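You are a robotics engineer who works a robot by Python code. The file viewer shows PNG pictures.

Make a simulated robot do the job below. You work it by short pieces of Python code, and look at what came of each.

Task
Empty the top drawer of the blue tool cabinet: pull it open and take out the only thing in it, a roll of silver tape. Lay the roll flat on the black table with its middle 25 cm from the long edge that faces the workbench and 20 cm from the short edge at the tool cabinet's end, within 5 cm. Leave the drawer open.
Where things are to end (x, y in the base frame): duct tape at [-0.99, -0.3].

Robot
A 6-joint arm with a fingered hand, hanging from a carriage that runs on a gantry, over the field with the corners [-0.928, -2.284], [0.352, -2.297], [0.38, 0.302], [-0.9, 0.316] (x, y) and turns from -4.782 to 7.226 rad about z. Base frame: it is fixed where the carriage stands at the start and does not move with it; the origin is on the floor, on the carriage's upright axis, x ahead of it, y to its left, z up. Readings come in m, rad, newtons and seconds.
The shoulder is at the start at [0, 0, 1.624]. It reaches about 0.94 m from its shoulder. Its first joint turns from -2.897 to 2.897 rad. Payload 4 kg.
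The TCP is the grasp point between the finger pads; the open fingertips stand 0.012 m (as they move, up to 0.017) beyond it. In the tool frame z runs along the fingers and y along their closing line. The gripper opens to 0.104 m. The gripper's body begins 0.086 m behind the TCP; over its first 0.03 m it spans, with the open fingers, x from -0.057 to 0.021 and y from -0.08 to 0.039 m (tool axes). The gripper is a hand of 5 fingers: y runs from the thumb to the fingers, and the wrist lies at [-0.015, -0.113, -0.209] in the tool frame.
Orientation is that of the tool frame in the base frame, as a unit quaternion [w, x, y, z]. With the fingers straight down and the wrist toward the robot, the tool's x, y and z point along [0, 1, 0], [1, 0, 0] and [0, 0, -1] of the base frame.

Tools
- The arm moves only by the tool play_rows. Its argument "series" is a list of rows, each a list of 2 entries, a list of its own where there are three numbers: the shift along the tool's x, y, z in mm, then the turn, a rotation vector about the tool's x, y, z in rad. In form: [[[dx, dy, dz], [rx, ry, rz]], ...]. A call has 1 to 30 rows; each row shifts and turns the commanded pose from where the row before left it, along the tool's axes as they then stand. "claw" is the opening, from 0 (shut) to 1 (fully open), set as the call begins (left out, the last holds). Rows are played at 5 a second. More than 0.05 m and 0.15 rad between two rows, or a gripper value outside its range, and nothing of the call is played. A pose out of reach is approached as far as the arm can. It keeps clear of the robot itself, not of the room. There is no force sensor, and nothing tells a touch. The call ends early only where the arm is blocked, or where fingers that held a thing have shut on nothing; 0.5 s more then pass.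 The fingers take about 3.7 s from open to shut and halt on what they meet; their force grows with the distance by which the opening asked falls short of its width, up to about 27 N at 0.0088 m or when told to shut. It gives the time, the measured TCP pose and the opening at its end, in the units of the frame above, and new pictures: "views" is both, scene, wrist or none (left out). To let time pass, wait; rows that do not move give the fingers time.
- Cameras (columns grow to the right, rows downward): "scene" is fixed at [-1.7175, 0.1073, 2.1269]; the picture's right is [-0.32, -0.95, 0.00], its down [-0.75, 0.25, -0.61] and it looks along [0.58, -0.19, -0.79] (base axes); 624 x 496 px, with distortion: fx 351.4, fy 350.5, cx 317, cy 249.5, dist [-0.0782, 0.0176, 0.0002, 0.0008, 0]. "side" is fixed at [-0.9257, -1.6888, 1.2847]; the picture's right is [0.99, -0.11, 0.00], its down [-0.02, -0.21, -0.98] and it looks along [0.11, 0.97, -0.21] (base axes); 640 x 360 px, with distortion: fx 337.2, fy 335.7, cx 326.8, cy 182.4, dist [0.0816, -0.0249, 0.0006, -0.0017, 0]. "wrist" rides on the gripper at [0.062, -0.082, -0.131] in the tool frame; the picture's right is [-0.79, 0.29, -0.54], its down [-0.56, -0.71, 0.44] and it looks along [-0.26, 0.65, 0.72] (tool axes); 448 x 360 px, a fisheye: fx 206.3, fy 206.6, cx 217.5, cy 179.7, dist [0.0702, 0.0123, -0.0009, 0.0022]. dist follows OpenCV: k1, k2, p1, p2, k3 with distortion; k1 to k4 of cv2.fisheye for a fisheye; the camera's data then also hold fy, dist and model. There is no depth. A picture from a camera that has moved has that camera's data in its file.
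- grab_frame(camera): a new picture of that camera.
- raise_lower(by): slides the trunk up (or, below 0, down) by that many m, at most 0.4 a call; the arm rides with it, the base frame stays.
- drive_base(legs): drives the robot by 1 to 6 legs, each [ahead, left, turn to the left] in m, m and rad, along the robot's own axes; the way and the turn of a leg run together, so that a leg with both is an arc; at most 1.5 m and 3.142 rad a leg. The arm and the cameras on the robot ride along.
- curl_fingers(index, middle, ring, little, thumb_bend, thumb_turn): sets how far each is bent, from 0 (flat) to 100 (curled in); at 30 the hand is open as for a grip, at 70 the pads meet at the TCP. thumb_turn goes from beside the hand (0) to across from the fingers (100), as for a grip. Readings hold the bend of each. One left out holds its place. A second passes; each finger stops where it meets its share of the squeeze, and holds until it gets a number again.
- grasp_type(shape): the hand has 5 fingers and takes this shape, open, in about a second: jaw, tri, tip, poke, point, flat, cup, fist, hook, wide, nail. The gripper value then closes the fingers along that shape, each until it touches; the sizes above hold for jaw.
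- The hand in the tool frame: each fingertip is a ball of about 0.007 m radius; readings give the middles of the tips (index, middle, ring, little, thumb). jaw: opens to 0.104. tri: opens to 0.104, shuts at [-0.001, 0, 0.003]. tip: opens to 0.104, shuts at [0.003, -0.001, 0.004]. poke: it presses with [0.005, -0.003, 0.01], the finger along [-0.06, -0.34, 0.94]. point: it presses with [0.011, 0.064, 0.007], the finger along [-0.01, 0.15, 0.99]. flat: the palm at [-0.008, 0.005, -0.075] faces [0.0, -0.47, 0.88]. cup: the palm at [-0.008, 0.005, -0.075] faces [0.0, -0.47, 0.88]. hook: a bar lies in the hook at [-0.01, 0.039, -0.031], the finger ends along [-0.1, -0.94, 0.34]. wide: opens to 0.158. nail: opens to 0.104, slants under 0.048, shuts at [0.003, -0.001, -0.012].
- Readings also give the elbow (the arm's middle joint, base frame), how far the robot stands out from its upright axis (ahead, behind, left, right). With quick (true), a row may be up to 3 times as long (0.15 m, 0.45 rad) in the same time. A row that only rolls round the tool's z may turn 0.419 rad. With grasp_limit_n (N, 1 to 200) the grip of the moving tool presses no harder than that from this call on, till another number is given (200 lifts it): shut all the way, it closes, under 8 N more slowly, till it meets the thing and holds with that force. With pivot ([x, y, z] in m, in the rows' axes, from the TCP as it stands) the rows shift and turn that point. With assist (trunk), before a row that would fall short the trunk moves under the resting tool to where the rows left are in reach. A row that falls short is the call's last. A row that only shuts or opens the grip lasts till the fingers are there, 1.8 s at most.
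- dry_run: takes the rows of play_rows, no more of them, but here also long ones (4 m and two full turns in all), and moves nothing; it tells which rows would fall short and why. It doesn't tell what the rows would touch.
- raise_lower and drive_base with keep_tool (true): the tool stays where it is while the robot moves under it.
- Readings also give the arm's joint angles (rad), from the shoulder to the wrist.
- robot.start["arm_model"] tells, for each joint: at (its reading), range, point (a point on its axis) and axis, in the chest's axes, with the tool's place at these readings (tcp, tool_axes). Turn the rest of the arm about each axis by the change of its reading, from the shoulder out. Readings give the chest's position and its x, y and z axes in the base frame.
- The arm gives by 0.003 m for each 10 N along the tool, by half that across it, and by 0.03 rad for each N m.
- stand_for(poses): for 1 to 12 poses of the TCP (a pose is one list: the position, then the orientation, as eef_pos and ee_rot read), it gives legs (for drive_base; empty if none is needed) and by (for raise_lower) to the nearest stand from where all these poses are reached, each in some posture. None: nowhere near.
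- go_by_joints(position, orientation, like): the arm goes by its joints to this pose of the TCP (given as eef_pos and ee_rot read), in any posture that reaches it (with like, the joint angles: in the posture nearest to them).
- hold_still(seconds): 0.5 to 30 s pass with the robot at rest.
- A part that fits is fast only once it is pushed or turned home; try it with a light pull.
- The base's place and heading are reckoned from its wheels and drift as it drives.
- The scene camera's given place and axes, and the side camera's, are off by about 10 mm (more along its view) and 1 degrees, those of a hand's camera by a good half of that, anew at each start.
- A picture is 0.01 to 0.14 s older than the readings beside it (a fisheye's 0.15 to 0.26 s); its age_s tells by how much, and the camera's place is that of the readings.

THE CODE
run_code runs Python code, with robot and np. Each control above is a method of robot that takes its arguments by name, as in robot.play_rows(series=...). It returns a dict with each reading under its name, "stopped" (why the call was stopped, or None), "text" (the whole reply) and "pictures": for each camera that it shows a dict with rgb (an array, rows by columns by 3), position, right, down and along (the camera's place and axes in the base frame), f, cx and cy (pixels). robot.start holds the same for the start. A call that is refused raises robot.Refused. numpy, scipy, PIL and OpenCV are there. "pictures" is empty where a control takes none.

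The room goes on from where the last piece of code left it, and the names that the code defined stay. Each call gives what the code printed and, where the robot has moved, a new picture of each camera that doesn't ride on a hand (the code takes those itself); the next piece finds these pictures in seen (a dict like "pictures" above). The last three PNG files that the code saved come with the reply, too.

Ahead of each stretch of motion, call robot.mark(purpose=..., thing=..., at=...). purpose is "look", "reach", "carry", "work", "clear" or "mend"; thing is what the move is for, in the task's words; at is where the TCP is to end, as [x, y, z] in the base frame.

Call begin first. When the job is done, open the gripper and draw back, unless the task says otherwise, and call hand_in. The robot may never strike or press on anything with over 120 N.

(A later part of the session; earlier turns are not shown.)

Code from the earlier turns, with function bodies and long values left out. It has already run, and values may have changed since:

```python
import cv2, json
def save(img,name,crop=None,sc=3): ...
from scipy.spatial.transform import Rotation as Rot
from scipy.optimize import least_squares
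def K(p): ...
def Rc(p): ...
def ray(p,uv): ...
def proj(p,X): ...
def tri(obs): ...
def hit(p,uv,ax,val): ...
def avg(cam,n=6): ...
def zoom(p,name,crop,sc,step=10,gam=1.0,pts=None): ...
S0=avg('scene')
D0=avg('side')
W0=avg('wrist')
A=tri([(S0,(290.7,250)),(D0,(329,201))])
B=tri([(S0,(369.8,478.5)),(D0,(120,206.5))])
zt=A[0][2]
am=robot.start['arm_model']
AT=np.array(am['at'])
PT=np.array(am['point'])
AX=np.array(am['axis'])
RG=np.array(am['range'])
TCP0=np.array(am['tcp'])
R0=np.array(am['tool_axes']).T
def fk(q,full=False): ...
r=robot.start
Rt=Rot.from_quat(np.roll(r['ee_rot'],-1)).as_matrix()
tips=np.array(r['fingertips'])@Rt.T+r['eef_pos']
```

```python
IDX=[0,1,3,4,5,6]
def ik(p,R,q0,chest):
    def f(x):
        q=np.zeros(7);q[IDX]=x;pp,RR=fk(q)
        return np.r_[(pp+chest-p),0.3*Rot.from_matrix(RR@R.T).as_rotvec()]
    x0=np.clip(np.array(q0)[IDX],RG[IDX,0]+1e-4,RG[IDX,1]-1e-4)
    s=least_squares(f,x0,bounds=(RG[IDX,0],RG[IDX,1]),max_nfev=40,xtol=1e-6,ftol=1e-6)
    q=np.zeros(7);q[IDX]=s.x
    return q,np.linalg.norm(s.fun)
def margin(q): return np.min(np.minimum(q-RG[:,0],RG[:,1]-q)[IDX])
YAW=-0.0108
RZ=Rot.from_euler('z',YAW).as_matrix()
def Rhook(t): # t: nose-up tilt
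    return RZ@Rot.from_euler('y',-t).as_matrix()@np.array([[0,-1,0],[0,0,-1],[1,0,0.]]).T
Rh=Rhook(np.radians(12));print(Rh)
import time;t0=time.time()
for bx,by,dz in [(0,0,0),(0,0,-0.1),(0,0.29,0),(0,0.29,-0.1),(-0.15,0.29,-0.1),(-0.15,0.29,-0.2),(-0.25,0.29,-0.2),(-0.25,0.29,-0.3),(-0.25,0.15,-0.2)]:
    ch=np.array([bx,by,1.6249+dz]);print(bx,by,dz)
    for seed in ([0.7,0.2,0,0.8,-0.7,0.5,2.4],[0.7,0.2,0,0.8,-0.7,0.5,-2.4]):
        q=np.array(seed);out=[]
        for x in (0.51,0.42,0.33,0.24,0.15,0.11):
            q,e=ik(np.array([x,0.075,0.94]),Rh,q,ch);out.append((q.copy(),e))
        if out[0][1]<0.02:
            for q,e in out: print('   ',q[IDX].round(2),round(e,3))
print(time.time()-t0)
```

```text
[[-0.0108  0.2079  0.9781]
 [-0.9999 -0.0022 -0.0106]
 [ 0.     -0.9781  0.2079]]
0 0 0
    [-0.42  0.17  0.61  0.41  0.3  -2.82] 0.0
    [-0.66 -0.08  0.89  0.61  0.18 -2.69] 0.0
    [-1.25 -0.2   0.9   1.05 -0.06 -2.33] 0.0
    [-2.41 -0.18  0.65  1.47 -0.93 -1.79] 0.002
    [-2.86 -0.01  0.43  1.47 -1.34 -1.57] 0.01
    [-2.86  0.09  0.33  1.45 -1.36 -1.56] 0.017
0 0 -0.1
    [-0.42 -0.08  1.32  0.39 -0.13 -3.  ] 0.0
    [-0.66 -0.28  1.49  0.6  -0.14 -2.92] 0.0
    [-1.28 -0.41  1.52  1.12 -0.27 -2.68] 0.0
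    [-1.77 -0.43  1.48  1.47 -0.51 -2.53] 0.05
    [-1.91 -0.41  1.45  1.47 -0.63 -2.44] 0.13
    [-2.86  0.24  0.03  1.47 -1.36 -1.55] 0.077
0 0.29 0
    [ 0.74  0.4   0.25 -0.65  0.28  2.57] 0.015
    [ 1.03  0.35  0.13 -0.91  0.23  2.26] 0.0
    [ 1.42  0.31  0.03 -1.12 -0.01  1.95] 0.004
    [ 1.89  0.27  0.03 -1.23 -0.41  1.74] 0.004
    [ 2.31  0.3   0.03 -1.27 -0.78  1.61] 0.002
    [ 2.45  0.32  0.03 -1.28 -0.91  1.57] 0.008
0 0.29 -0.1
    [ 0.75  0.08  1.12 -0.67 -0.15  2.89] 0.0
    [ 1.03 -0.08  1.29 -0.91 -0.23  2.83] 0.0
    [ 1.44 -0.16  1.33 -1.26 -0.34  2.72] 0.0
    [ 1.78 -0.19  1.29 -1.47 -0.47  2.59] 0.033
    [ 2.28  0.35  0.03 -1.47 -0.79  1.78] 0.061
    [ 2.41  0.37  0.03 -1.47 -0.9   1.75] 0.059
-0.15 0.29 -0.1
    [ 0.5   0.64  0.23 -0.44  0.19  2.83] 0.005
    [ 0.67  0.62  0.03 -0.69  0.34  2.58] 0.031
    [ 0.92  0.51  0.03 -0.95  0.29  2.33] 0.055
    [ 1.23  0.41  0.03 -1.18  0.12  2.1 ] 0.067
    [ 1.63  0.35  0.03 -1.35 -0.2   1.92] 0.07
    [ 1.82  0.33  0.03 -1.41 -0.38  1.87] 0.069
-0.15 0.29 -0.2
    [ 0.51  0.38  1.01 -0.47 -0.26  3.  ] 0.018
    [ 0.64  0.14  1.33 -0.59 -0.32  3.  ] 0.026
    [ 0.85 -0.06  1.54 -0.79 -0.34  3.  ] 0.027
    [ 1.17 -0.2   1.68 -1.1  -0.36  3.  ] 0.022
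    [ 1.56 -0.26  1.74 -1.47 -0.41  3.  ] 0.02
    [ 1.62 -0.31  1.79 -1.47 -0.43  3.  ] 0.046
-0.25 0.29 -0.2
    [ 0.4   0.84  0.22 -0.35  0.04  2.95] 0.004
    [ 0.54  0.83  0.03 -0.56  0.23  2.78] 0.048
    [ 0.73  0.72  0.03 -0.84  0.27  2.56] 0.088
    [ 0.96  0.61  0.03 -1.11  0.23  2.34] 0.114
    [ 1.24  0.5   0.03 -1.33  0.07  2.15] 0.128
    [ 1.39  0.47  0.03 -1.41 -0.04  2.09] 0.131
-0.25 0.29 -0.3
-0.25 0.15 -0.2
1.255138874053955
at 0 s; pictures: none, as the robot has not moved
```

```python
RGf=RG.copy();RGf[0]=[-10,10]
def ikf(p,R,q0,chest,n=25):
    q=np.array(q0,float)
    for it in range(n):
        Rr=np.eye(3);t=np.zeros(3);P=[];Aa=[]
        for i in IDX:
            P.append(Rr@PT[i]+t);Aa.append(Rr@AX[i])
            Ri=cv2.Rodrigues(AX[i]*(q[i]-AT[i]))[0];t=Rr@(PT[i]-Ri@PT[i])+t;Rr=Rr@Ri
        pp=Rr@TCP0+t;RR=Rr@R0;P=np.array(P);Aa=np.array(Aa)
        e=np.r_[p-chest-pp,0.3*cv2.Rodrigues(R@RR.T)[0].ravel()]
        if np.linalg.norm(e)<2e-4: break
        J=np.c_[np.cross(Aa,pp-P),0.3*Aa].T
        d=J.T@np.linalg.solve(J@J.T+1e-5*np.eye(6),e);d*=min(1,0.4/np.abs(d).max());q[IDX]+=d
    return q,np.linalg.norm(e)
def marg(q): return np.min(np.minimum(q-RGf[:,0],RGf[:,1]-q)[IDX]-np.array([0,0,0.3,0,0,0]))
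res=[];t0=time.time()
for tilt in (0,10):
  Rh=Rhook(np.radians(tilt))
  for bx in np.arange(-0.3,0.36,0.1):
    for by in (-0.4,-0.3,-0.2,-0.1,0,0.2,0.29):
      for dz in (0.0,-0.05,-0.1,-0.15,-0.2,-0.3):
        ch=np.array([bx,by,1.6249+dz])
        a=-np.arctan2(0.09-by,0.25-bx)
        for seed in ([a,0.2,0,0.8,-a*0.9,0.2,2.7*np.sign(a)],[a+np.pi,-0.6,0,0.8,a*0.8,-1.2,0]):
            q=np.array(seed);qs=[];ok=True
            for x in (0.51,0.42,0.33,0.24,0.15):
                q,e=ikf(np.array([x,0.075,0.94]),Rh,q,ch);qs.append(q)
                if e>1e-3 or marg(q)<0: ok=False;break
            if ok:
                qs=np.array(qs);res.append((min(marg(q) for q in qs),tilt,round(bx,2),by,dz,qs[0][IDX].round(2),qs[-1][IDX].round(2)))
res.sort(key=lambda r:-r[0])
for r in res[:45]: print(round(r[0],2),*r[1:])
print(len(res),time.time()-t0)
```

```text
0.31 10 0.2 0.2 0.0 [ 4.6  -0.58  0.92  1.15 -0.26 -1.83] [ 6.04 -0.75  0.67  0.53  1.12 -2.55]
0.3 10 0.1 0.2 0.0 [ 3.99 -0.65  0.76  1.05 -0.7  -1.31] [ 5.91 -0.78  1.    0.49  0.78 -2.61]
0.3 10 0.2 0 0.0 [ 1.7  -0.56  0.94 -1.16 -0.27  1.86] [ 0.22 -0.78  0.73 -0.41  1.1   2.68]
0.29 10 0.1 0 0.0 [ 2.34 -0.65  0.78 -1.06 -0.73  1.32] [ 0.33 -0.79  1.04 -0.4   0.78  2.7 ]
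0.29 0 0.0 -0.1 0.0 [ 2.44 -0.85  0.66 -0.64 -0.5   0.82] [ 1.   -0.86  1.2  -0.75  0.21  2.2 ]
0.29 0 0.0 0.29 0.0 [ 3.85 -0.85  0.65  0.62 -0.5  -0.8 ] [ 5.27 -0.86  1.19  0.77  0.2  -2.17]
0.27 10 0.0 0.29 -0.05 [ 3.92 -0.87  0.74  0.86 -0.61 -1.  ] [ 5.36 -0.88  1.22  0.87  0.36 -2.2 ]
0.27 10 0.0 -0.1 -0.05 [ 2.37 -0.87  0.75 -0.87 -0.61  1.02] [ 0.91 -0.88  1.24 -0.85  0.37  2.24]
0.25 0 0.1 0 0.0 [ 2.43 -0.84  1.12 -0.9  -0.83  1.24] [ 0.39 -0.9   1.3  -0.33  0.47  2.75]
0.25 0 0.1 0.2 0.0 [ 3.91 -0.85  1.1   0.9  -0.8  -1.24] [ 5.85 -0.9   1.28  0.4   0.46 -2.67]
0.25 0 0.1 0.29 0.0 [ 4.13 -0.86  0.94  0.86 -0.51 -1.25] [ 5.58 -0.91  1.1   0.64  0.49 -2.32]
0.24 0 0.2 0.29 0.0 [ 4.53 -0.83  1.09  0.97 -0.31 -1.68] [ 5.77 -0.9   0.85  0.61  0.8  -2.34]
0.24 0 0.1 -0.1 0.0 [ 2.16 -0.86  0.95 -0.87 -0.51  1.27] [ 0.7  -0.91  1.12 -0.61  0.5   2.36]
0.24 0 0.2 -0.1 0.0 [ 1.75 -0.83  1.11 -0.97 -0.3   1.7 ] [ 0.51 -0.91  0.88 -0.58  0.81  2.39]
0.23 0 0.0 0.2 0.0 [ 3.61 -0.92  0.9   0.52 -0.79 -0.67] [ 5.57 -0.81  1.36  0.57  0.19 -2.53]
0.23 0 0.0 0 0.0 [ 2.72 -0.92  0.93 -0.51 -0.82  0.65] [ 0.65 -0.8   1.38 -0.51  0.21  2.61]
0.23 10 0.1 -0.2 -0.05 [ 1.94 -0.81  0.62 -1.03 -0.22  1.23] [ 0.82 -0.78  0.56 -1.12  0.77  1.73]
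0.22 10 0.1 0.29 -0.05 [ 4.22 -0.85  0.97  1.1  -0.5  -1.45] [ 5.64 -0.93  1.12  0.75  0.66 -2.29]
0.22 10 0.0 0.2 -0.05 [ 3.69 -0.91  0.96  0.83 -0.9  -0.98] [ 5.67 -0.85  1.41  0.6   0.38 -2.58]
0.22 10 0.2 0.29 -0.05 [ 4.65 -0.83  1.13  1.14 -0.2  -1.81] [ 5.83 -0.9   0.8   0.81  0.99 -2.2 ]
0.22 10 0.1 -0.1 -0.05 [ 2.07 -0.85  0.99 -1.11 -0.49  1.47] [ 0.63 -0.93  1.14 -0.72  0.67  2.33]
0.21 10 0.2 -0.1 -0.05 [ 1.64 -0.82  1.14 -1.13 -0.19  1.83] [ 0.45 -0.91  0.84 -0.76  0.99  2.26]
0.21 0 0.1 -0.2 0.0 [ 2.01 -0.79  0.55 -0.83 -0.18  1.11] [ 0.89 -0.83  0.7  -0.86  0.62  1.91]
0.21 10 0.0 0.2 0.0 [ 3.66 -0.7   0.54  0.65 -0.77 -0.73] [ 5.68 -0.7   1.12  0.63  0.5  -2.5 ]
0.21 10 -0.1 0.2 -0.05 [ 3.49 -0.88  0.58  0.41 -0.73 -0.44] [ 5.11 -0.75  1.37  0.97  0.01 -2.29]
0.21 10 0.1 0.2 -0.05 [ 4.02 -0.81  1.11  1.2  -0.76 -1.55] [ 5.9  -0.94  1.31  0.45  0.65 -2.67]
0.21 10 0.1 0 -0.05 [ 2.31 -0.8   1.12 -1.22 -0.79  1.56] [ 0.34 -0.95  1.34 -0.37  0.65  2.75]
0.2 0 0.2 0.2 0.0 [ 4.44 -0.75  1.22  1.06 -0.49 -1.82] [ 5.98 -0.95  1.08  0.34  0.74 -2.72]
0.2 0 0.2 0 0.0 [ 1.87 -0.73  1.23 -1.07 -0.52  1.84] [ 0.26 -0.95  1.1  -0.28  0.74  2.8 ]
0.19 10 -0.1 0 -0.05 [ 2.83 -0.89  0.61 -0.4  -0.75  0.43] [ 1.12 -0.73  1.39 -0.92  0.04  2.36]
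0.17 10 0.1 -0.1 0.0 [ 2.09 -0.62  0.51 -1.   -0.39  1.22] [ 0.61 -0.7   0.69 -0.84  0.84  2.15]
0.17 10 0.2 0.2 -0.05 [ 4.61 -0.73  1.27  1.2  -0.32 -2.02] [ 6.02 -0.98  1.09  0.42  0.93 -2.67]
0.16 10 0.2 0 -0.05 [ 1.69 -0.71  1.28 -1.21 -0.33  2.05] [ 0.23 -0.99  1.12 -0.34  0.93  2.76]
0.15 10 0.1 0.29 0.0 [ 4.21 -0.62  0.49  0.99 -0.39 -1.2 ] [ 5.67 -0.68  0.63  0.89  0.84 -2.08]
0.11 0 0.1 0 -0.05 [ 2.4  -0.97  1.37 -1.03 -0.88  1.43] [ 0.39 -1.04  1.54 -0.32  0.36  2.79]
0.11 0 0.1 0.2 -0.05 [ 3.93 -0.98  1.36  1.02 -0.85 -1.42] [ 5.84 -1.04  1.53  0.38  0.36 -2.71]
0.11 0 0.0 -0.2 -0.05 [ 2.25 -0.98  0.68 -0.72 -0.3   0.91] [ 1.17 -1.04  1.21 -0.85  0.21  1.96]
0.1 10 0.0 -0.2 -0.1 [ 2.19 -1.01  0.77 -0.92 -0.4   1.05] [ 1.1  -1.05  1.23 -0.99  0.33  1.96]
0.1 0 0.2 -0.2 -0.05 [ 1.7  -1.03  1.15 -0.94 -0.17  1.6 ] [ 0.7  -1.01  0.83 -0.81  0.79  2.04]
0.1 10 0.0 -0.1 -0.1 [ 2.36 -1.05  1.08 -0.97 -0.69  1.18] [ 0.92 -1.03  1.5  -0.82  0.28  2.32]
0.1 0 0.1 -0.2 -0.05 [ 2.   -1.03  0.99 -0.87 -0.31  1.28] [ 0.91 -1.05  1.11 -0.78  0.48  2.07]
0.1 10 0.0 0.29 -0.1 [ 3.93 -1.06  1.08  0.96 -0.7  -1.16] [ 5.36 -1.03  1.49  0.84  0.27 -2.3 ]
0.1 10 0.0 0.2 -0.1 [ 3.72 -1.06  1.22  0.98 -0.96 -1.16] [ 5.66 -0.97  1.65  0.58  0.28 -2.64]
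0.09 10 -0.1 -0.1 -0.1 [ 2.57 -1.03  0.75 -0.65 -0.62  0.71] [ 1.34 -0.97  1.49 -1.05 -0.04  2.13]
0.09 0 -0.1 0.29 -0.05 [ 3.68 -0.97  0.56  0.45 -0.41 -0.53] [ 4.83 -0.97  1.43  0.94 -0.2  -2.01]
73 2.4986026287078857
at 0 s; pictures: none, as the robot has not moved
```

```python
robot.mark(purpose='reach',thing='top drawer of the blue tool cabinet',at=[0.505,0.13,0.945])
r=robot.grasp_type(shape='hook');print(r['text'])
W1=avg('wrist');D1=avg('side')
def pose(r): return np.array(r['eef_pos']),Rot.from_quat(np.roll(r['ee_rot'],-1)).as_matrix()
def tipsw(r):
    p,R=pose(r);return np.array(r['fingertips'])@R.T+p
zoom(D1,'a.png',(530,110,620,190),12,pts=proj(D1,tipsw(r)))
zoom(W1,'b.png',(100,60,400,340),4,20,pts=proj(W1,tipsw(r)))
r1=r
```

```text
time_s: 1.6
eef_pos: [0.2204, -0.4257, 1.0447]
ee_rot: [0.0, 0.707, 0.707, 0.0]
finger_gap: 0.0397
shape: hook
bend: [59.0, 51.0, 54.0, 62.0, 75.0, 13.0]
fingertips: [[0.0088, 0.0331, -0.0157], [-0.0097, 0.0377, -0.0095], [-0.0292, 0.0343, -0.0125], [-0.0488, 0.0253, -0.0266], [0.0488, 0.0495, -0.0415]]
joint angles: [1.504, 0.44, 0.0, 1.098, -1.459, -0.922, -0.054]
elbow: [0.0123, -0.1949, 1.2994]
trunk travel left (down, up): [-0.575, 0.023]
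robot x, y, heading: [-0.0008, -0.0022, -0.003]
stands out: [0.299, 0.094, 0.094, 0.489]
chest position: [0.0008, 0.0007, 1.6249]
chest axes: [[1.0, 0.0, 0.0], [0.0, 1.0, 0.0], [0.0, 0.0, 1.0]]
at 2 s; pictures: scene, side, a.png, b.png
```

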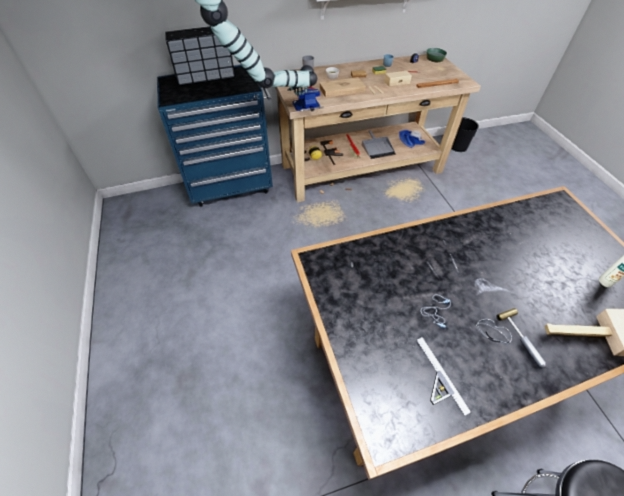

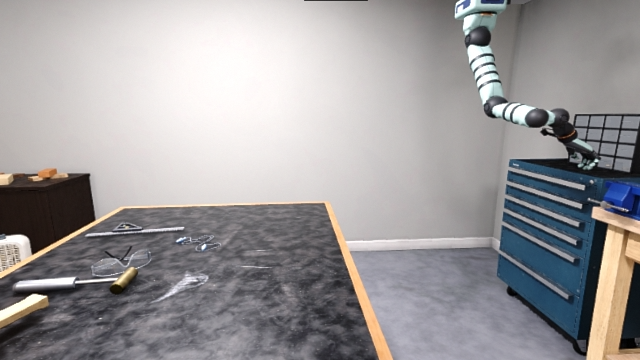

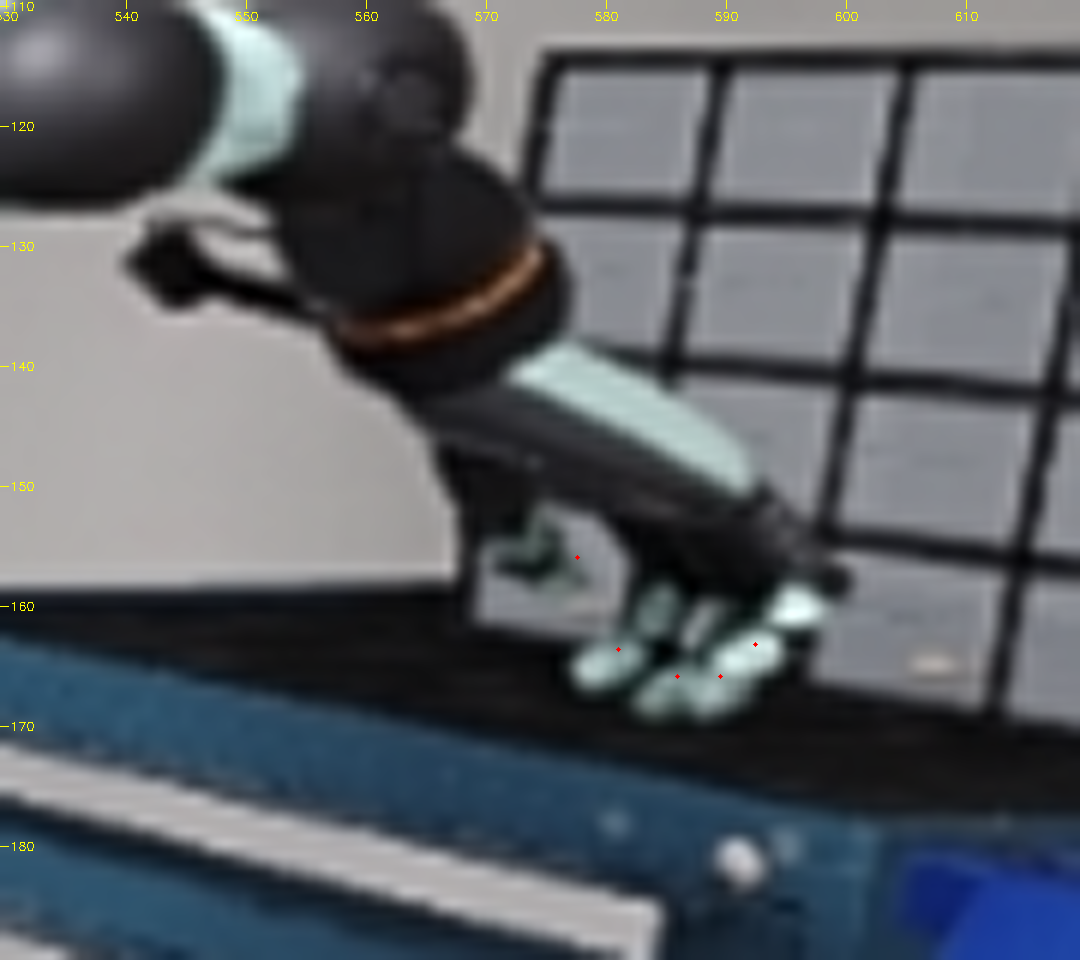

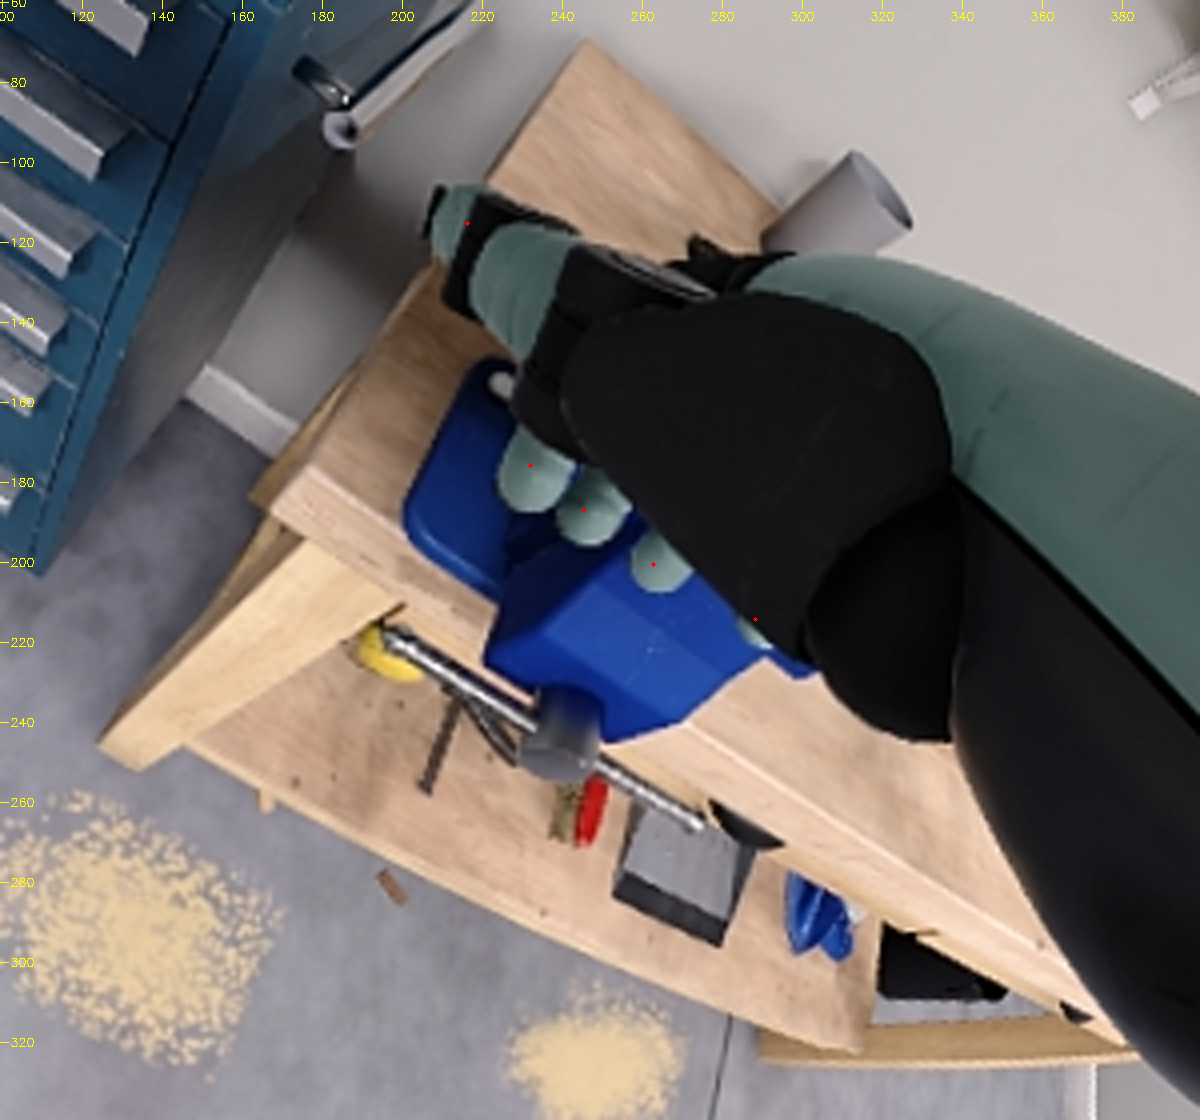

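```python
def rows_from(p0,R0_,poses):
    rows=[];p,R=p0,R0_
    for pn,Rn in poses:
        rows.append([(R.T@(pn-p)*1000).round(3).tolist(),Rot.from_matrix(R.T@Rn).as_rotvec().round(5).tolist()]);p,R=pn,Rn
    return rows
def chk(rows): return max(np.linalg.norm(a) for a,b in rows),max(np.linalg.norm(b) for a,b in rows)
def ease(n,a=0.2):
    t=(np.arange(n)+.5)/n;v=np.minimum(1,np.minimum(t,1-t)/a+0.15);s=np.cumsum(v);return s/s[-1]
def line(p0,Ra,p1,Rb,n,a=0.2):
    rv=Rot.from_matrix(Ra.T@Rb).as_rotvec()
    return [(p0+(p1-p0)*s,Ra@Rot.from_rotvec(rv*s).as_matrix()) for s in ease(n,a)]
q0=np.array(r['joint angles']);pc,Rcmd=pose(r)
CH=pc-fk(q0)[0];print(CH)
Rh=Rhook(np.radians(5))
q=np.array([2.3,-0.8,0,0.9,-0.7,-0.5,1.0])
for x,z in [(0.44,0.918),(0.515,0.918),(0.515,0.945),(0.45,.945),(0.4,.945),(0.35,.945),(0.3,.945),(0.25,.945),(0.2,.945),(0.15,.945),(0.1,.945),(0.15,.918),(0.08,.918)]:
    q,e=ikf(np.array([x,0.13,z]),Rh,q,CH);print(x,z,q[IDX].round(2),round(e,4))
PRE=np.array([0.44,0.13,0.92])
qp,e=ikf(PRE,Rh,[2.3,-0.8,0,0.9,-0.7,-0.5,1.0],CH)
for s_ in np.linspace(0,1,11):
    p,R=fk(q0+(qp-q0)*s_);print(round(s_,1),p+CH,R[:,2].round(2))
print('cartesian')
for sg in (1,-1):
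    rv=Rot.from_matrix(Rcmd.T@Rh).as_rotvec()
    if sg<0: rv=rv*(1-2*np.pi/np.linalg.norm(rv))
    q=q0
    for s_ in np.linspace(0,1,11):
        q,e=ikf(pc+(PRE-pc)*s_,Rcmd@Rot.from_rotvec(rv*s_).as_matrix(),q,CH);print(sg,round(s_,1),q[IDX].round(2),round(e,4))
```

```text
[-0.0004  0.0007  1.6239]
0.44 0.918 [ 2.34 -0.69  0.64 -0.84 -0.59  1.06] 0.0
0.515 0.918 [ 2.56 -0.56  0.15 -0.55 -0.45  0.6 ] 0.0041
0.515 0.945 [ 2.57 -0.37 -0.31 -0.5  -0.22  0.45] 0.0
0.45 0.945 [ 2.41 -0.2  -0.52 -0.61 -0.12  0.54] 0.0
0.4 0.945 [ 2.24 -0.1  -0.6  -0.74 -0.05  0.65] 0.0
0.35 0.945 [ 1.99 -0.03 -0.64 -0.89  0.07  0.8 ] 0.0
0.3 0.945 [ 1.66  0.01 -0.64 -1.06  0.26  0.99] 0.0
0.25 0.945 [ 1.28  0.03 -0.6  -1.21  0.52  1.18] 0.0
0.2 0.945 [ 0.91  0.01 -0.56 -1.3   0.81  1.34] 0.0
0.15 0.945 [ 0.65 -0.04 -0.5  -1.36  1.03  1.45] 0.0
0.1 0.945 [ 0.47 -0.12 -0.41 -1.38  1.17  1.52] 0.0
0.15 0.918 [ 0.67 -0.09 -0.34 -1.2   0.98  1.62] 0.0
0.08 0.918 [ 0.45 -0.2  -0.24 -1.16  1.17  1.77] 0.0
0.0 [ 0.2204 -0.4257  1.0447] [-0.  0. -1.]
0.1 [ 0.193  -0.3718  0.9924] [ 0.05  0.22 -0.98]
0.2 [ 0.1763 -0.3118  0.9487] [ 0.14  0.4  -0.9 ]
0.3 [ 0.1709 -0.2481  0.9136] [ 0.27  0.55 -0.8 ]
0.4 [ 0.1772 -0.1829  0.8872] [ 0.42  0.63 -0.66]
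0.5 [ 0.1953 -0.1184  0.8696] [ 0.57  0.65 -0.5 ]
0.6 [ 0.2248 -0.0566  0.8609] [ 0.72  0.6  -0.35]
0.7 [0.2651 0.0008 0.8613] [ 0.84  0.5  -0.2 ]
0.8 [0.3153 0.0521 0.871 ] [ 0.93  0.35 -0.08]
0.9 [0.3741 0.0956 0.8904] [0.98 0.17 0.02]
1.0 [0.44 0.13 0.92] [ 1.   -0.01  0.09]
cartesian
1 0.0 [ 1.5   0.44  1.1  -1.46 -0.92 -0.06] 0.0
1 0.1 [ 1.43  0.21  1.42 -1.41 -0.93 -0.29] 0.0
1 0.2 [ 1.32 -0.01  1.63 -1.21 -0.91 -0.67] 0.0
1 0.3 [ 1.14 -0.21  1.75 -0.89 -0.82 -1.13] 0.0
1 0.4 [ 0.86 -0.35  1.77 -0.53 -0.67 -1.53] 0.0
1 0.5 [ 0.45 -0.41  1.72 -0.16 -0.48 -1.79] 0.0
1 0.6 [-0.01 -0.39  1.61  0.2  -0.33 -1.94] 0.0
1 0.7 [-0.37 -0.32  1.44  0.46 -0.24 -2.08] 0.0
1 0.8 [-0.59 -0.21  1.25  0.6  -0.16 -2.24] 0.0
1 0.9 [-0.7  -0.09  1.03  0.64 -0.08 -2.44] 0.0
1 1.0 [-0.76  0.06  0.77  0.63  0.02 -2.65] 0.0001
-1 0.0 [ 1.5   0.44  1.1  -1.46 -0.92 -0.06] 0.0
-1 0.1 [ 1.46  0.37  1.15 -1.48 -0.91  0.29] 0.0001
-1 0.2 [ 1.42  0.28  1.19 -1.47 -0.88  0.6 ] 0.0001
-1 0.3 [ 1.38  0.18  1.23 -1.43 -0.83  0.87] 0.0001
-1 0.4 [ 1.33  0.06  1.27 -1.34 -0.75  1.1 ] 0.0001
-1 0.5 [ 1.24 -0.06  1.3  -1.22 -0.65  1.32] 0.0001
-1 0.6 [ 1.09 -0.17  1.31 -1.04 -0.5   1.55] 0.0
-1 0.7 [ 0.77 -0.26  1.3  -0.75 -0.27  1.88] 0.0
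-1 0.8 [ 0.18 -0.28  1.27 -0.25 -0.02  2.43] 0.0001
-1 0.9 [-0.44 -0.17  1.1   0.32  0.04  3.09] 0.0
-1 1.0 [-0.76  0.06  0.77  0.63  0.02  3.63] 0.0
at 2 s; pictures: none, as the robot has not moved
```

```python
for tilt in (0,5):
  Rh=Rhook(np.radians(tilt))
  for gy in (0.09,0.13,0.17):
    for dz in (-0.02,-0.035,-0.05):
        ch=CH+[0,0,dz];q=np.array([2.3,-0.8,0,0.9,-0.7,-0.5,1.0]);Q=[]
        for x,z in [(0.44,0.918),(0.515,0.918),(0.515,0.948),(0.45,.948),(0.4,.948),(0.35,.948),(0.3,.948),(0.25,.948),(0.2,.948),(0.15,.948),(0.15,.918),(0.08,.918)]:
            q,e=ikf(np.array([x,gy,z]),Rh,q,ch);Q.append(q[IDX])
        Q=np.array(Q);print(tilt,gy,dz,Q.min(0).round(2),Q.max(0).round(2))
print(RG[IDX].T)
```

```text
0 0.09 -0.02 [ 0.5  -1.02  0.88 -1.1  -0.86  0.67] [ 2.69 -0.8   1.51 -0.42  0.39  2.66]
0 0.09 -0.035 [ 0.5  -1.06  0.98 -1.13 -0.88  0.71] [ 2.68 -0.84  1.58 -0.41  0.36  2.68]
0 0.09 -0.05 [ 0.5  -1.11  1.07 -1.16 -0.89  0.75] [ 2.68 -0.87  1.65 -0.41  0.33  2.69]
0 0.13 -0.02 [ 0.64 -1.    0.78 -1.04 -0.73  0.76] [ 2.57 -0.83  1.45 -0.54  0.4   2.5 ]
0 0.13 -0.035 [ 0.65 -1.05  0.9  -1.06 -0.75  0.8 ] [ 2.56 -0.88  1.52 -0.53  0.36  2.52]
0 0.13 -0.05 [ 0.65 -1.1   1.   -1.08 -0.77  0.84] [ 2.56 -0.92  1.59 -0.53  0.33  2.53]
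0 0.17 -0.02 [ 0.76 -0.98  0.65 -0.99 -0.61  0.79] [ 2.47 -0.85  1.38 -0.62  0.41  2.34]
0 0.17 -0.035 [ 0.76 -1.04  0.79 -1.01 -0.64  0.84] [ 2.46 -0.9   1.45 -0.63  0.38  2.37]
0 0.17 -0.05 [ 0.76 -1.09  0.9  -1.03 -0.66  0.88] [ 2.46 -0.94  1.52 -0.62  0.35  2.39]
5 0.09 -0.02 [ 0.46 -0.93  0.73 -1.17 -0.85  0.72] [ 2.66 -0.75  1.41 -0.45  0.55  2.64]
5 0.09 -0.035 [ 0.47 -0.98  0.85 -1.2  -0.87  0.78] [ 2.65 -0.78  1.49 -0.44  0.51  2.66]
5 0.09 -0.05 [ 0.47 -1.03  0.95 -1.22 -0.9   0.83] [ 2.64 -0.82  1.56 -0.43  0.47  2.68]
5 0.13 -0.02 [ 0.6  -0.92  0.6  -1.11 -0.72  0.78] [ 2.54 -0.77  1.35 -0.59  0.55  2.47]
5 0.13 -0.035 [ 0.6  -0.97  0.75 -1.13 -0.75  0.84] [ 2.53 -0.82  1.42 -0.57  0.51  2.49]
5 0.13 -0.05 [ 0.61 -1.02  0.87 -1.15 -0.78  0.89] [ 2.53 -0.87  1.5  -0.57  0.48  2.51]
5 0.17 -0.02 [ 0.71 -0.89  0.37 -1.07 -0.59  0.76] [ 2.44 -0.7   1.26 -0.66  0.56  2.29]
5 0.17 -0.035 [ 0.72 -0.95  0.61 -1.08 -0.63  0.85] [ 2.44 -0.82  1.35 -0.69  0.52  2.33]
5 0.17 -0.05 [ 0.72 -1.01  0.76 -1.1  -0.66  0.91] [ 2.43 -0.88  1.42 -0.68  0.48  2.35]
[[-2.8623 -1.1519  0.0349 -1.4661 -2.0071 -3.002 ]
 [ 2.8623  2.1642  2.5656  1.4661  2.0071  3.002 ]]
at 2 s; pictures: none, as the robot has not moved
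```

```python
r=robot.raise_lower(by=-0.03);print(r['text'])
Rh=Rhook(np.radians(5))
q0=np.array(r['joint angles']);pc,Rcmd=pose(r);CH=pc-fk(q0)[0]
PRE=np.array([0.435,0.13,0.92])
qp,e=ikf(PRE,Rh,[2.3,-0.8,0,0.9,-0.7,-0.5,1.0],CH)
P=[]
for s_ in np.linspace(0,1,201):
    q=q0+(qp-q0)*s_;b=np.sin(np.pi*s_);q[3]+=0.32*b;q[1]-=0.14*b;q[4]-=0.08*b
    p,R=fk(q);P.append((p+CH,R,q))
for p,R,q in P[::20]: print(p,q[IDX].round(2))
def resample(P,n,a=0.2):
    d=[0]+[max(np.linalg.norm(P[i+1][0]-P[i][0])/0.05,Rot.from_matrix(P[i][1].T@P[i+1][1]).magnitude()/0.15) for i in range(len(P)-1)]
    c=np.cumsum(d);out=[]
    for s in ease(n,a):
        f=np.interp(s*c[-1],c,np.arange(len(P)));i=min(int(f),len(P)-2);f-=i
        out.append((P[i][0]*(1-f)+P[i+1][0]*f,P[i][1]@Rot.from_rotvec(f*Rot.from_matrix(P[i][1].T@P[i+1][1]).as_rotvec()).as_matrix()))
    return out
P[-1]=(PRE,Rh,qp)
pa=resample(P[:141],22,0.15);pb=resample(P[140:],11,0.2)
ra=rows_from(pc,Rcmd,pa);rb=rows_from(*pa[-1],pb);print(chk(ra),chk(rb))
print(robot.dry_run(series=ra)['text'])
CAMP=np.array([0.062,-0.082,-0.131]);CAMR=Rc(W0)@pose(robot.start)[1]
def camat(p,R):
    c=dict(W0);c['position']=p+R@CAMP;M=CAMR@R.T;c['right'],c['down'],c['along']=M;return c
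for i in (100,120,140,160,180,200):
    print(i,proj(camat(*P[i][:2]),[[0.485,-0.207,0.927],[0.49,0.13,0.927],[0.492,0.372,0.927]]).round().tolist())
```

```text
time_s: 2.6
eef_pos: [0.2208, -0.4259, 1.0154]
ee_rot: [0.0, 0.707, 0.707, 0.0]
finger_gap: 0.0397
shape: hook
bend: [59.0, 53.0, 57.0, 68.0, 75.0, 13.0]
fingertips: [[0.0087, 0.0332, -0.0165], [-0.0103, 0.0374, -0.0116], [-0.0293, 0.031, -0.0156], [-0.048, 0.0203, -0.0299], [0.0504, 0.049, -0.0416]]
joint angles: [1.504, 0.44, 0.0, 1.096, -1.457, -0.922, -0.058]
elbow: [0.0137, -0.195, 1.2694]
trunk travel left (down, up): [-0.545, 0.053]
robot x, y, heading: [-0.0008, -0.0022, -0.003]
stands out: [0.299, 0.094, 0.094, 0.489]
chest position: [-0.0013, -0.0005, 1.596]
chest axes: [[1.0, 0.0, 0.0], [0.0, 1.0, 0.0], [0.0, 0.0, 1.0]]
[ 0.2208 -0.4259  1.0154] [ 1.5   0.44  1.1  -1.46 -0.92 -0.06]
[ 0.1943 -0.3641  0.9709] [ 1.58  0.27  1.18 -1.43 -0.9   0.07]
[ 0.1796 -0.2978  0.9377] [ 1.66  0.11  1.25 -1.4  -0.87  0.2 ]
[ 0.177  -0.2307  0.9144] [ 1.74 -0.05  1.3  -1.37 -0.84  0.33]
[ 0.1857 -0.1661  0.8992] [ 1.82 -0.19  1.33 -1.32 -0.82  0.46]
[ 0.2048 -0.1056  0.89  ] [ 1.9  -0.33  1.33 -1.28 -0.79  0.59]
[ 0.2334 -0.05    0.8853] [ 1.98 -0.44  1.29 -1.22 -0.76  0.72]
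[0.2707 0.0012 0.8845] [ 2.06 -0.55  1.23 -1.16 -0.74  0.85]
[0.3168 0.0484 0.8885] [ 2.14 -0.64  1.14 -1.09 -0.71  0.98]
[0.3717 0.0917 0.8993] [ 2.22 -0.73  1.03 -1.01 -0.69  1.11]
[0.435 0.13  0.92 ] [ 2.3  -0.81  0.92 -0.94 -0.66  1.24]
(np.float64(31.26090558509142), np.float64(0.10747995580572221)) (np.float64(24.322803251270194), np.float64(0.11315172292104085))
every row is in reach
fingertips at the last pose, as now bent (base frame): [[0.269, -0.035, 0.872], [0.263, -0.026, 0.855], [0.248, -0.014, 0.848], [0.224, -0.005, 0.847], [0.274, -0.08, 0.896]]
100 [[133.0, 55.0], [1.0, 207.0], [-45.0, 292.0]]
120 [[117.0, 51.0], [33.0, 248.0], [18.0, 348.0]]
140 [[92.0, 48.0], [75.0, 275.0], [95.0, 380.0]]
160 [[58.0, 46.0], [120.0, 284.0], [177.0, 384.0]]
180 [[11.0, 50.0], [161.0, 273.0], [255.0, 359.0]]
200 [[-48.0, 63.0], [189.0, 239.0], [324.0, 307.0]]
at 3 s; pictures: scene, side
```

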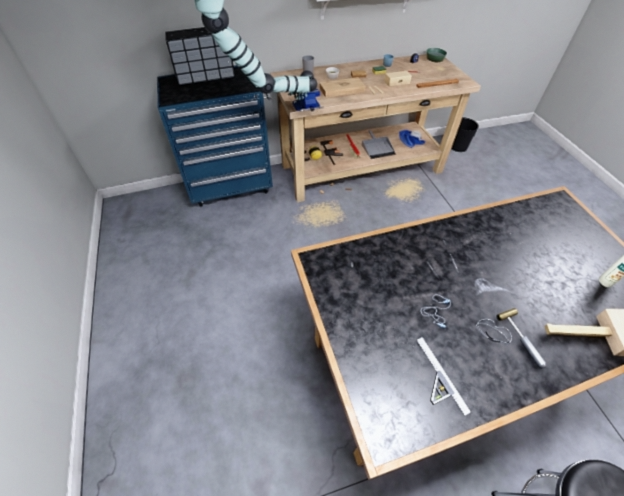

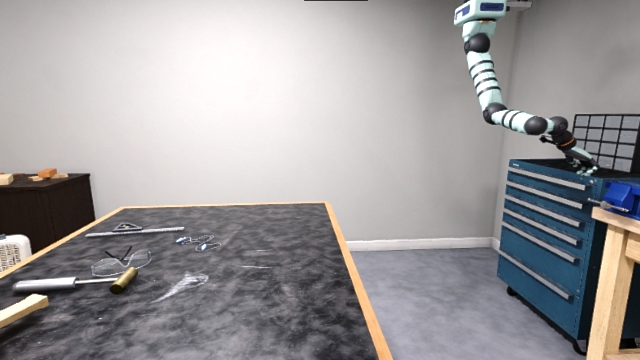

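```python
v=tri([(W1,(196,217)),(D0,(588.5,198.5))]);c=tri([(W1,(177.5,176)),(D0,(592.3,206))]);print(v,c)
assert v[0][0]>0.33 and c[0][0]>0.33
r=robot.play_rows(series=ra);print(r['text']);pc,Rcmd=pa[-1];r2=r
def err(r):
    p,R=pose(r);print('err mm',((p-pc)*1000).round(1),'rot',Rot.from_matrix(R@Rcmd.T).as_rotvec().round(4))
err(r)
W2=avg('wrist');D2=avg('side');S2=avg('scene')
zoom(W2,'a.png',(0,0,448,360),3,20,0.8)
```

```text
(array([ 0.2819, -0.4469,  0.9213]), [array([-0.3,  0.1]), array([ 0.1, -0.1])]) (array([ 0.3557, -0.3976,  0.8745]), [array([-1.7,  0.9]), array([ 1. , -0.3])])
Traceback (most recent call last):
  File "code12", line 3, in <module>
    assert v[0][0]>0.33 and c[0][0]>0.33
           ^^^^^^^^^^^^^^^^^^^^^^^^^^^^^
AssertionError
at 3 s; pictures: none, as the robot has not moved
```

```python
lo=np.array([-0.061,-0.052,-0.129]);hi=np.array([0.057,0.074,-0.003])
def dbox(X,p,R):
    l=R.T@(X-p);return np.linalg.norm(l-np.clip(l,lo,hi))
dv=min(dbox(v[0],p,R) for p,R in pa);dc=min(dbox(c[0],p,R) for p,R in pa);print(dv,dc)
assert min(dv,dc)>0.05
r=robot.play_rows(series=ra);print(r['text']);pc,Rcmd=pa[-1];r2=r
def err(r):
    p,R=pose(r);print('err mm',((p-pc)*1000).round(1),'rot',Rot.from_matrix(R@Rcmd.T).as_rotvec().round(4))
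err(r)
W2=avg('wrist');D2=avg('side');S2=avg('scene')
zoom(W2,'a.png',(0,0,448,360),3,20,0.8)
```

```text
0.05119622134900661 0.13270057331256901
time_s: 7.5
eef_pos: [0.2733, -0.0005, 0.8835]
ee_rot: [-0.368, 0.802, -0.101, 0.46]
finger_gap: 0.0397
shape: hook
bend: [59.0, 53.0, 57.0, 68.0, 75.0, 13.0]
fingertips: [[0.0087, 0.0332, -0.0165], [-0.0103, 0.0374, -0.0116], [-0.0293, 0.031, -0.0156], [-0.048, 0.0203, -0.0299], [0.0504, 0.049, -0.0416]]
joint angles: [2.105, -0.559, 0.0, 1.232, -1.161, -0.761, 0.819]
elbow: [0.0846, 0.1437, 1.2561]
joints allow a turn about the tool's z of: [0.0, 0.0]
trunk travel left (down, up): [-0.545, 0.053]
robot x, y, heading: [-0.0008, -0.0022, -0.003]
stands out: [0.288, 0.097, 0.229, 0.098]
chest position: [-0.0002, 0.0001, 1.5947]
chest axes: [[1.0, 0.0, 0.0], [0.0, 1.0, -0.0001], [0.0, 0.0001, 1.0]]
err mm [ 2.6 -1.7 -1. ] rot [-0.0044  0.002  -0.0036]
at 7 s; pictures: scene, side, a.png
```

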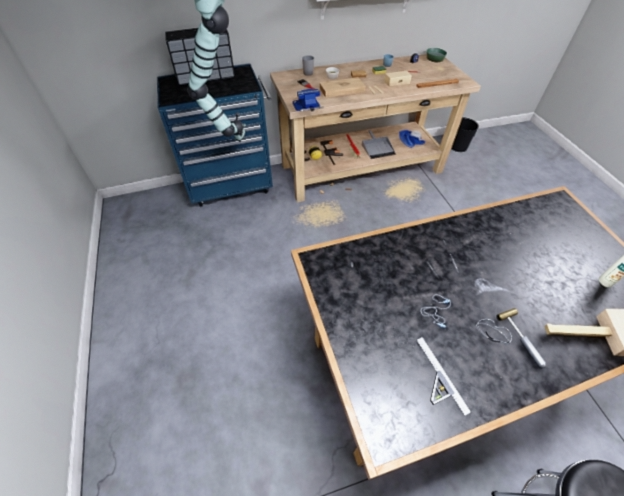

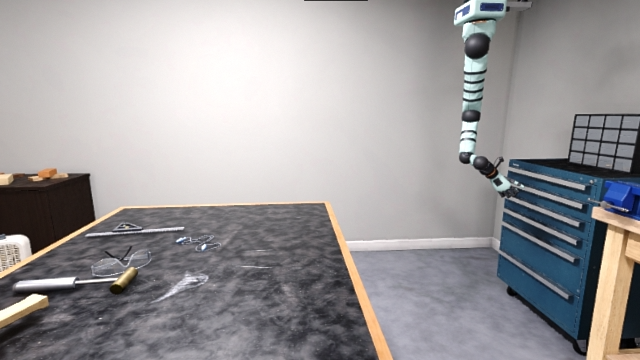

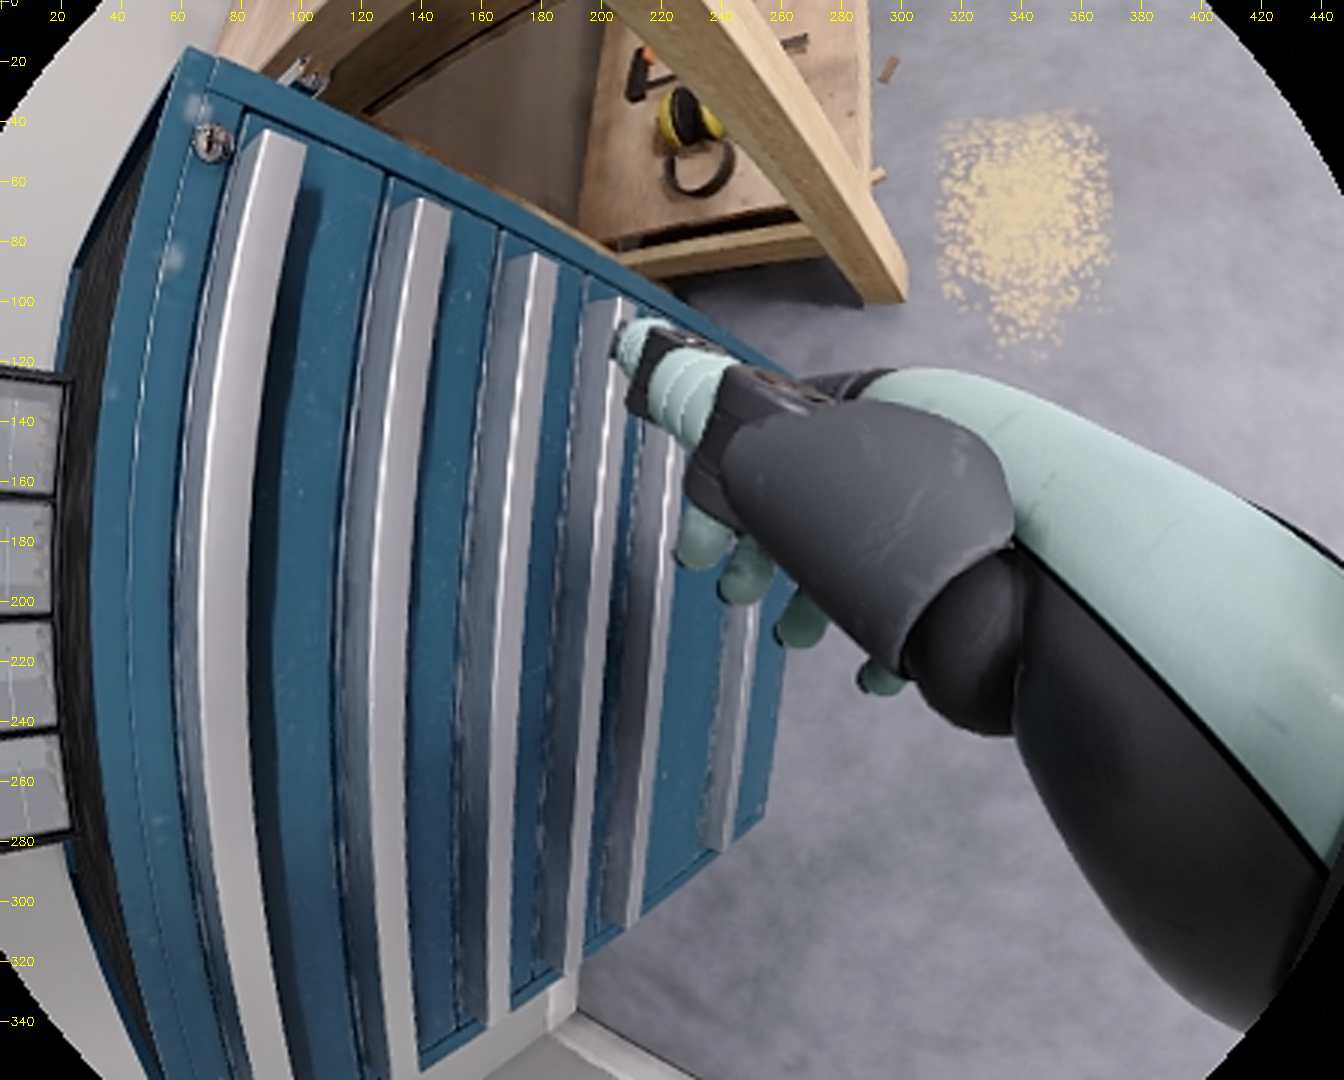

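```python
t1=tri([(W0,(137,64.3)),(W2,(88.3,42.7))]);print(t1,tri([(W0,(133.3,73.8)),(W2,(101.7,48))]))
assert t1[0][0]>0.465
r=robot.play_rows(series=rb);print(r['text']);pc,Rcmd=pb[-1];r3=r
err(r)
W3=avg('wrist');D3=avg('side');S3=avg('scene')
zoom(W3,'a.png',(0,0,448,360),3,20,0.8)
zoom(W2,'b.png',(50,5,220,130),7,10,0.8)
zoom(D3,'c.png',(480,140,570,220),11,10,0.8,pts=proj(D3,tipsw(r3)))
```

```text
(array([ 0.4758, -0.2091,  0.9356]), [array([-0.1,  0.2]), array([-0.2,  0. ])]) (array([ 0.4742, -0.2094,  0.9137]), [array([ 0.1, -0.2]), array([ 0.4, -0. ])])
time_s: 10.1
eef_pos: [0.4352, 0.1305, 0.9207]
ee_rot: [-0.521, 0.474, -0.48, 0.523]
finger_gap: 0.0397
shape: hook
bend: [59.0, 53.0, 57.0, 68.0, 75.0, 13.0]
fingertips: [[0.0087, 0.0332, -0.0165], [-0.0103, 0.0374, -0.0116], [-0.0293, 0.031, -0.0156], [-0.048, 0.0203, -0.0299], [0.0504, 0.049, -0.0416]]
joint angles: [2.304, -0.815, 0.0, 0.92, -0.937, -0.663, 1.237]
elbow: [0.1651, 0.181, 1.3075]
joints allow a turn about the tool's z of: [0.524, -0.349]
trunk travel left (down, up): [-0.545, 0.053]
robot x, y, heading: [-0.0008, -0.0022, -0.003]
stands out: [0.438, 0.1, 0.264, 0.1]
chest position: [-0.0003, 0.0002, 1.5947]
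chest axes: [[1.0, 0.0, -0.0001], [0.0, 1.0, 0.0], [0.0001, 0.0, 1.0]]
err mm [0.2 0.5 0.7] rot [ 0.0043 -0.0028  0.003 ]
at 10 s; pictures: scene, side, a.png, b.png, c.png
```

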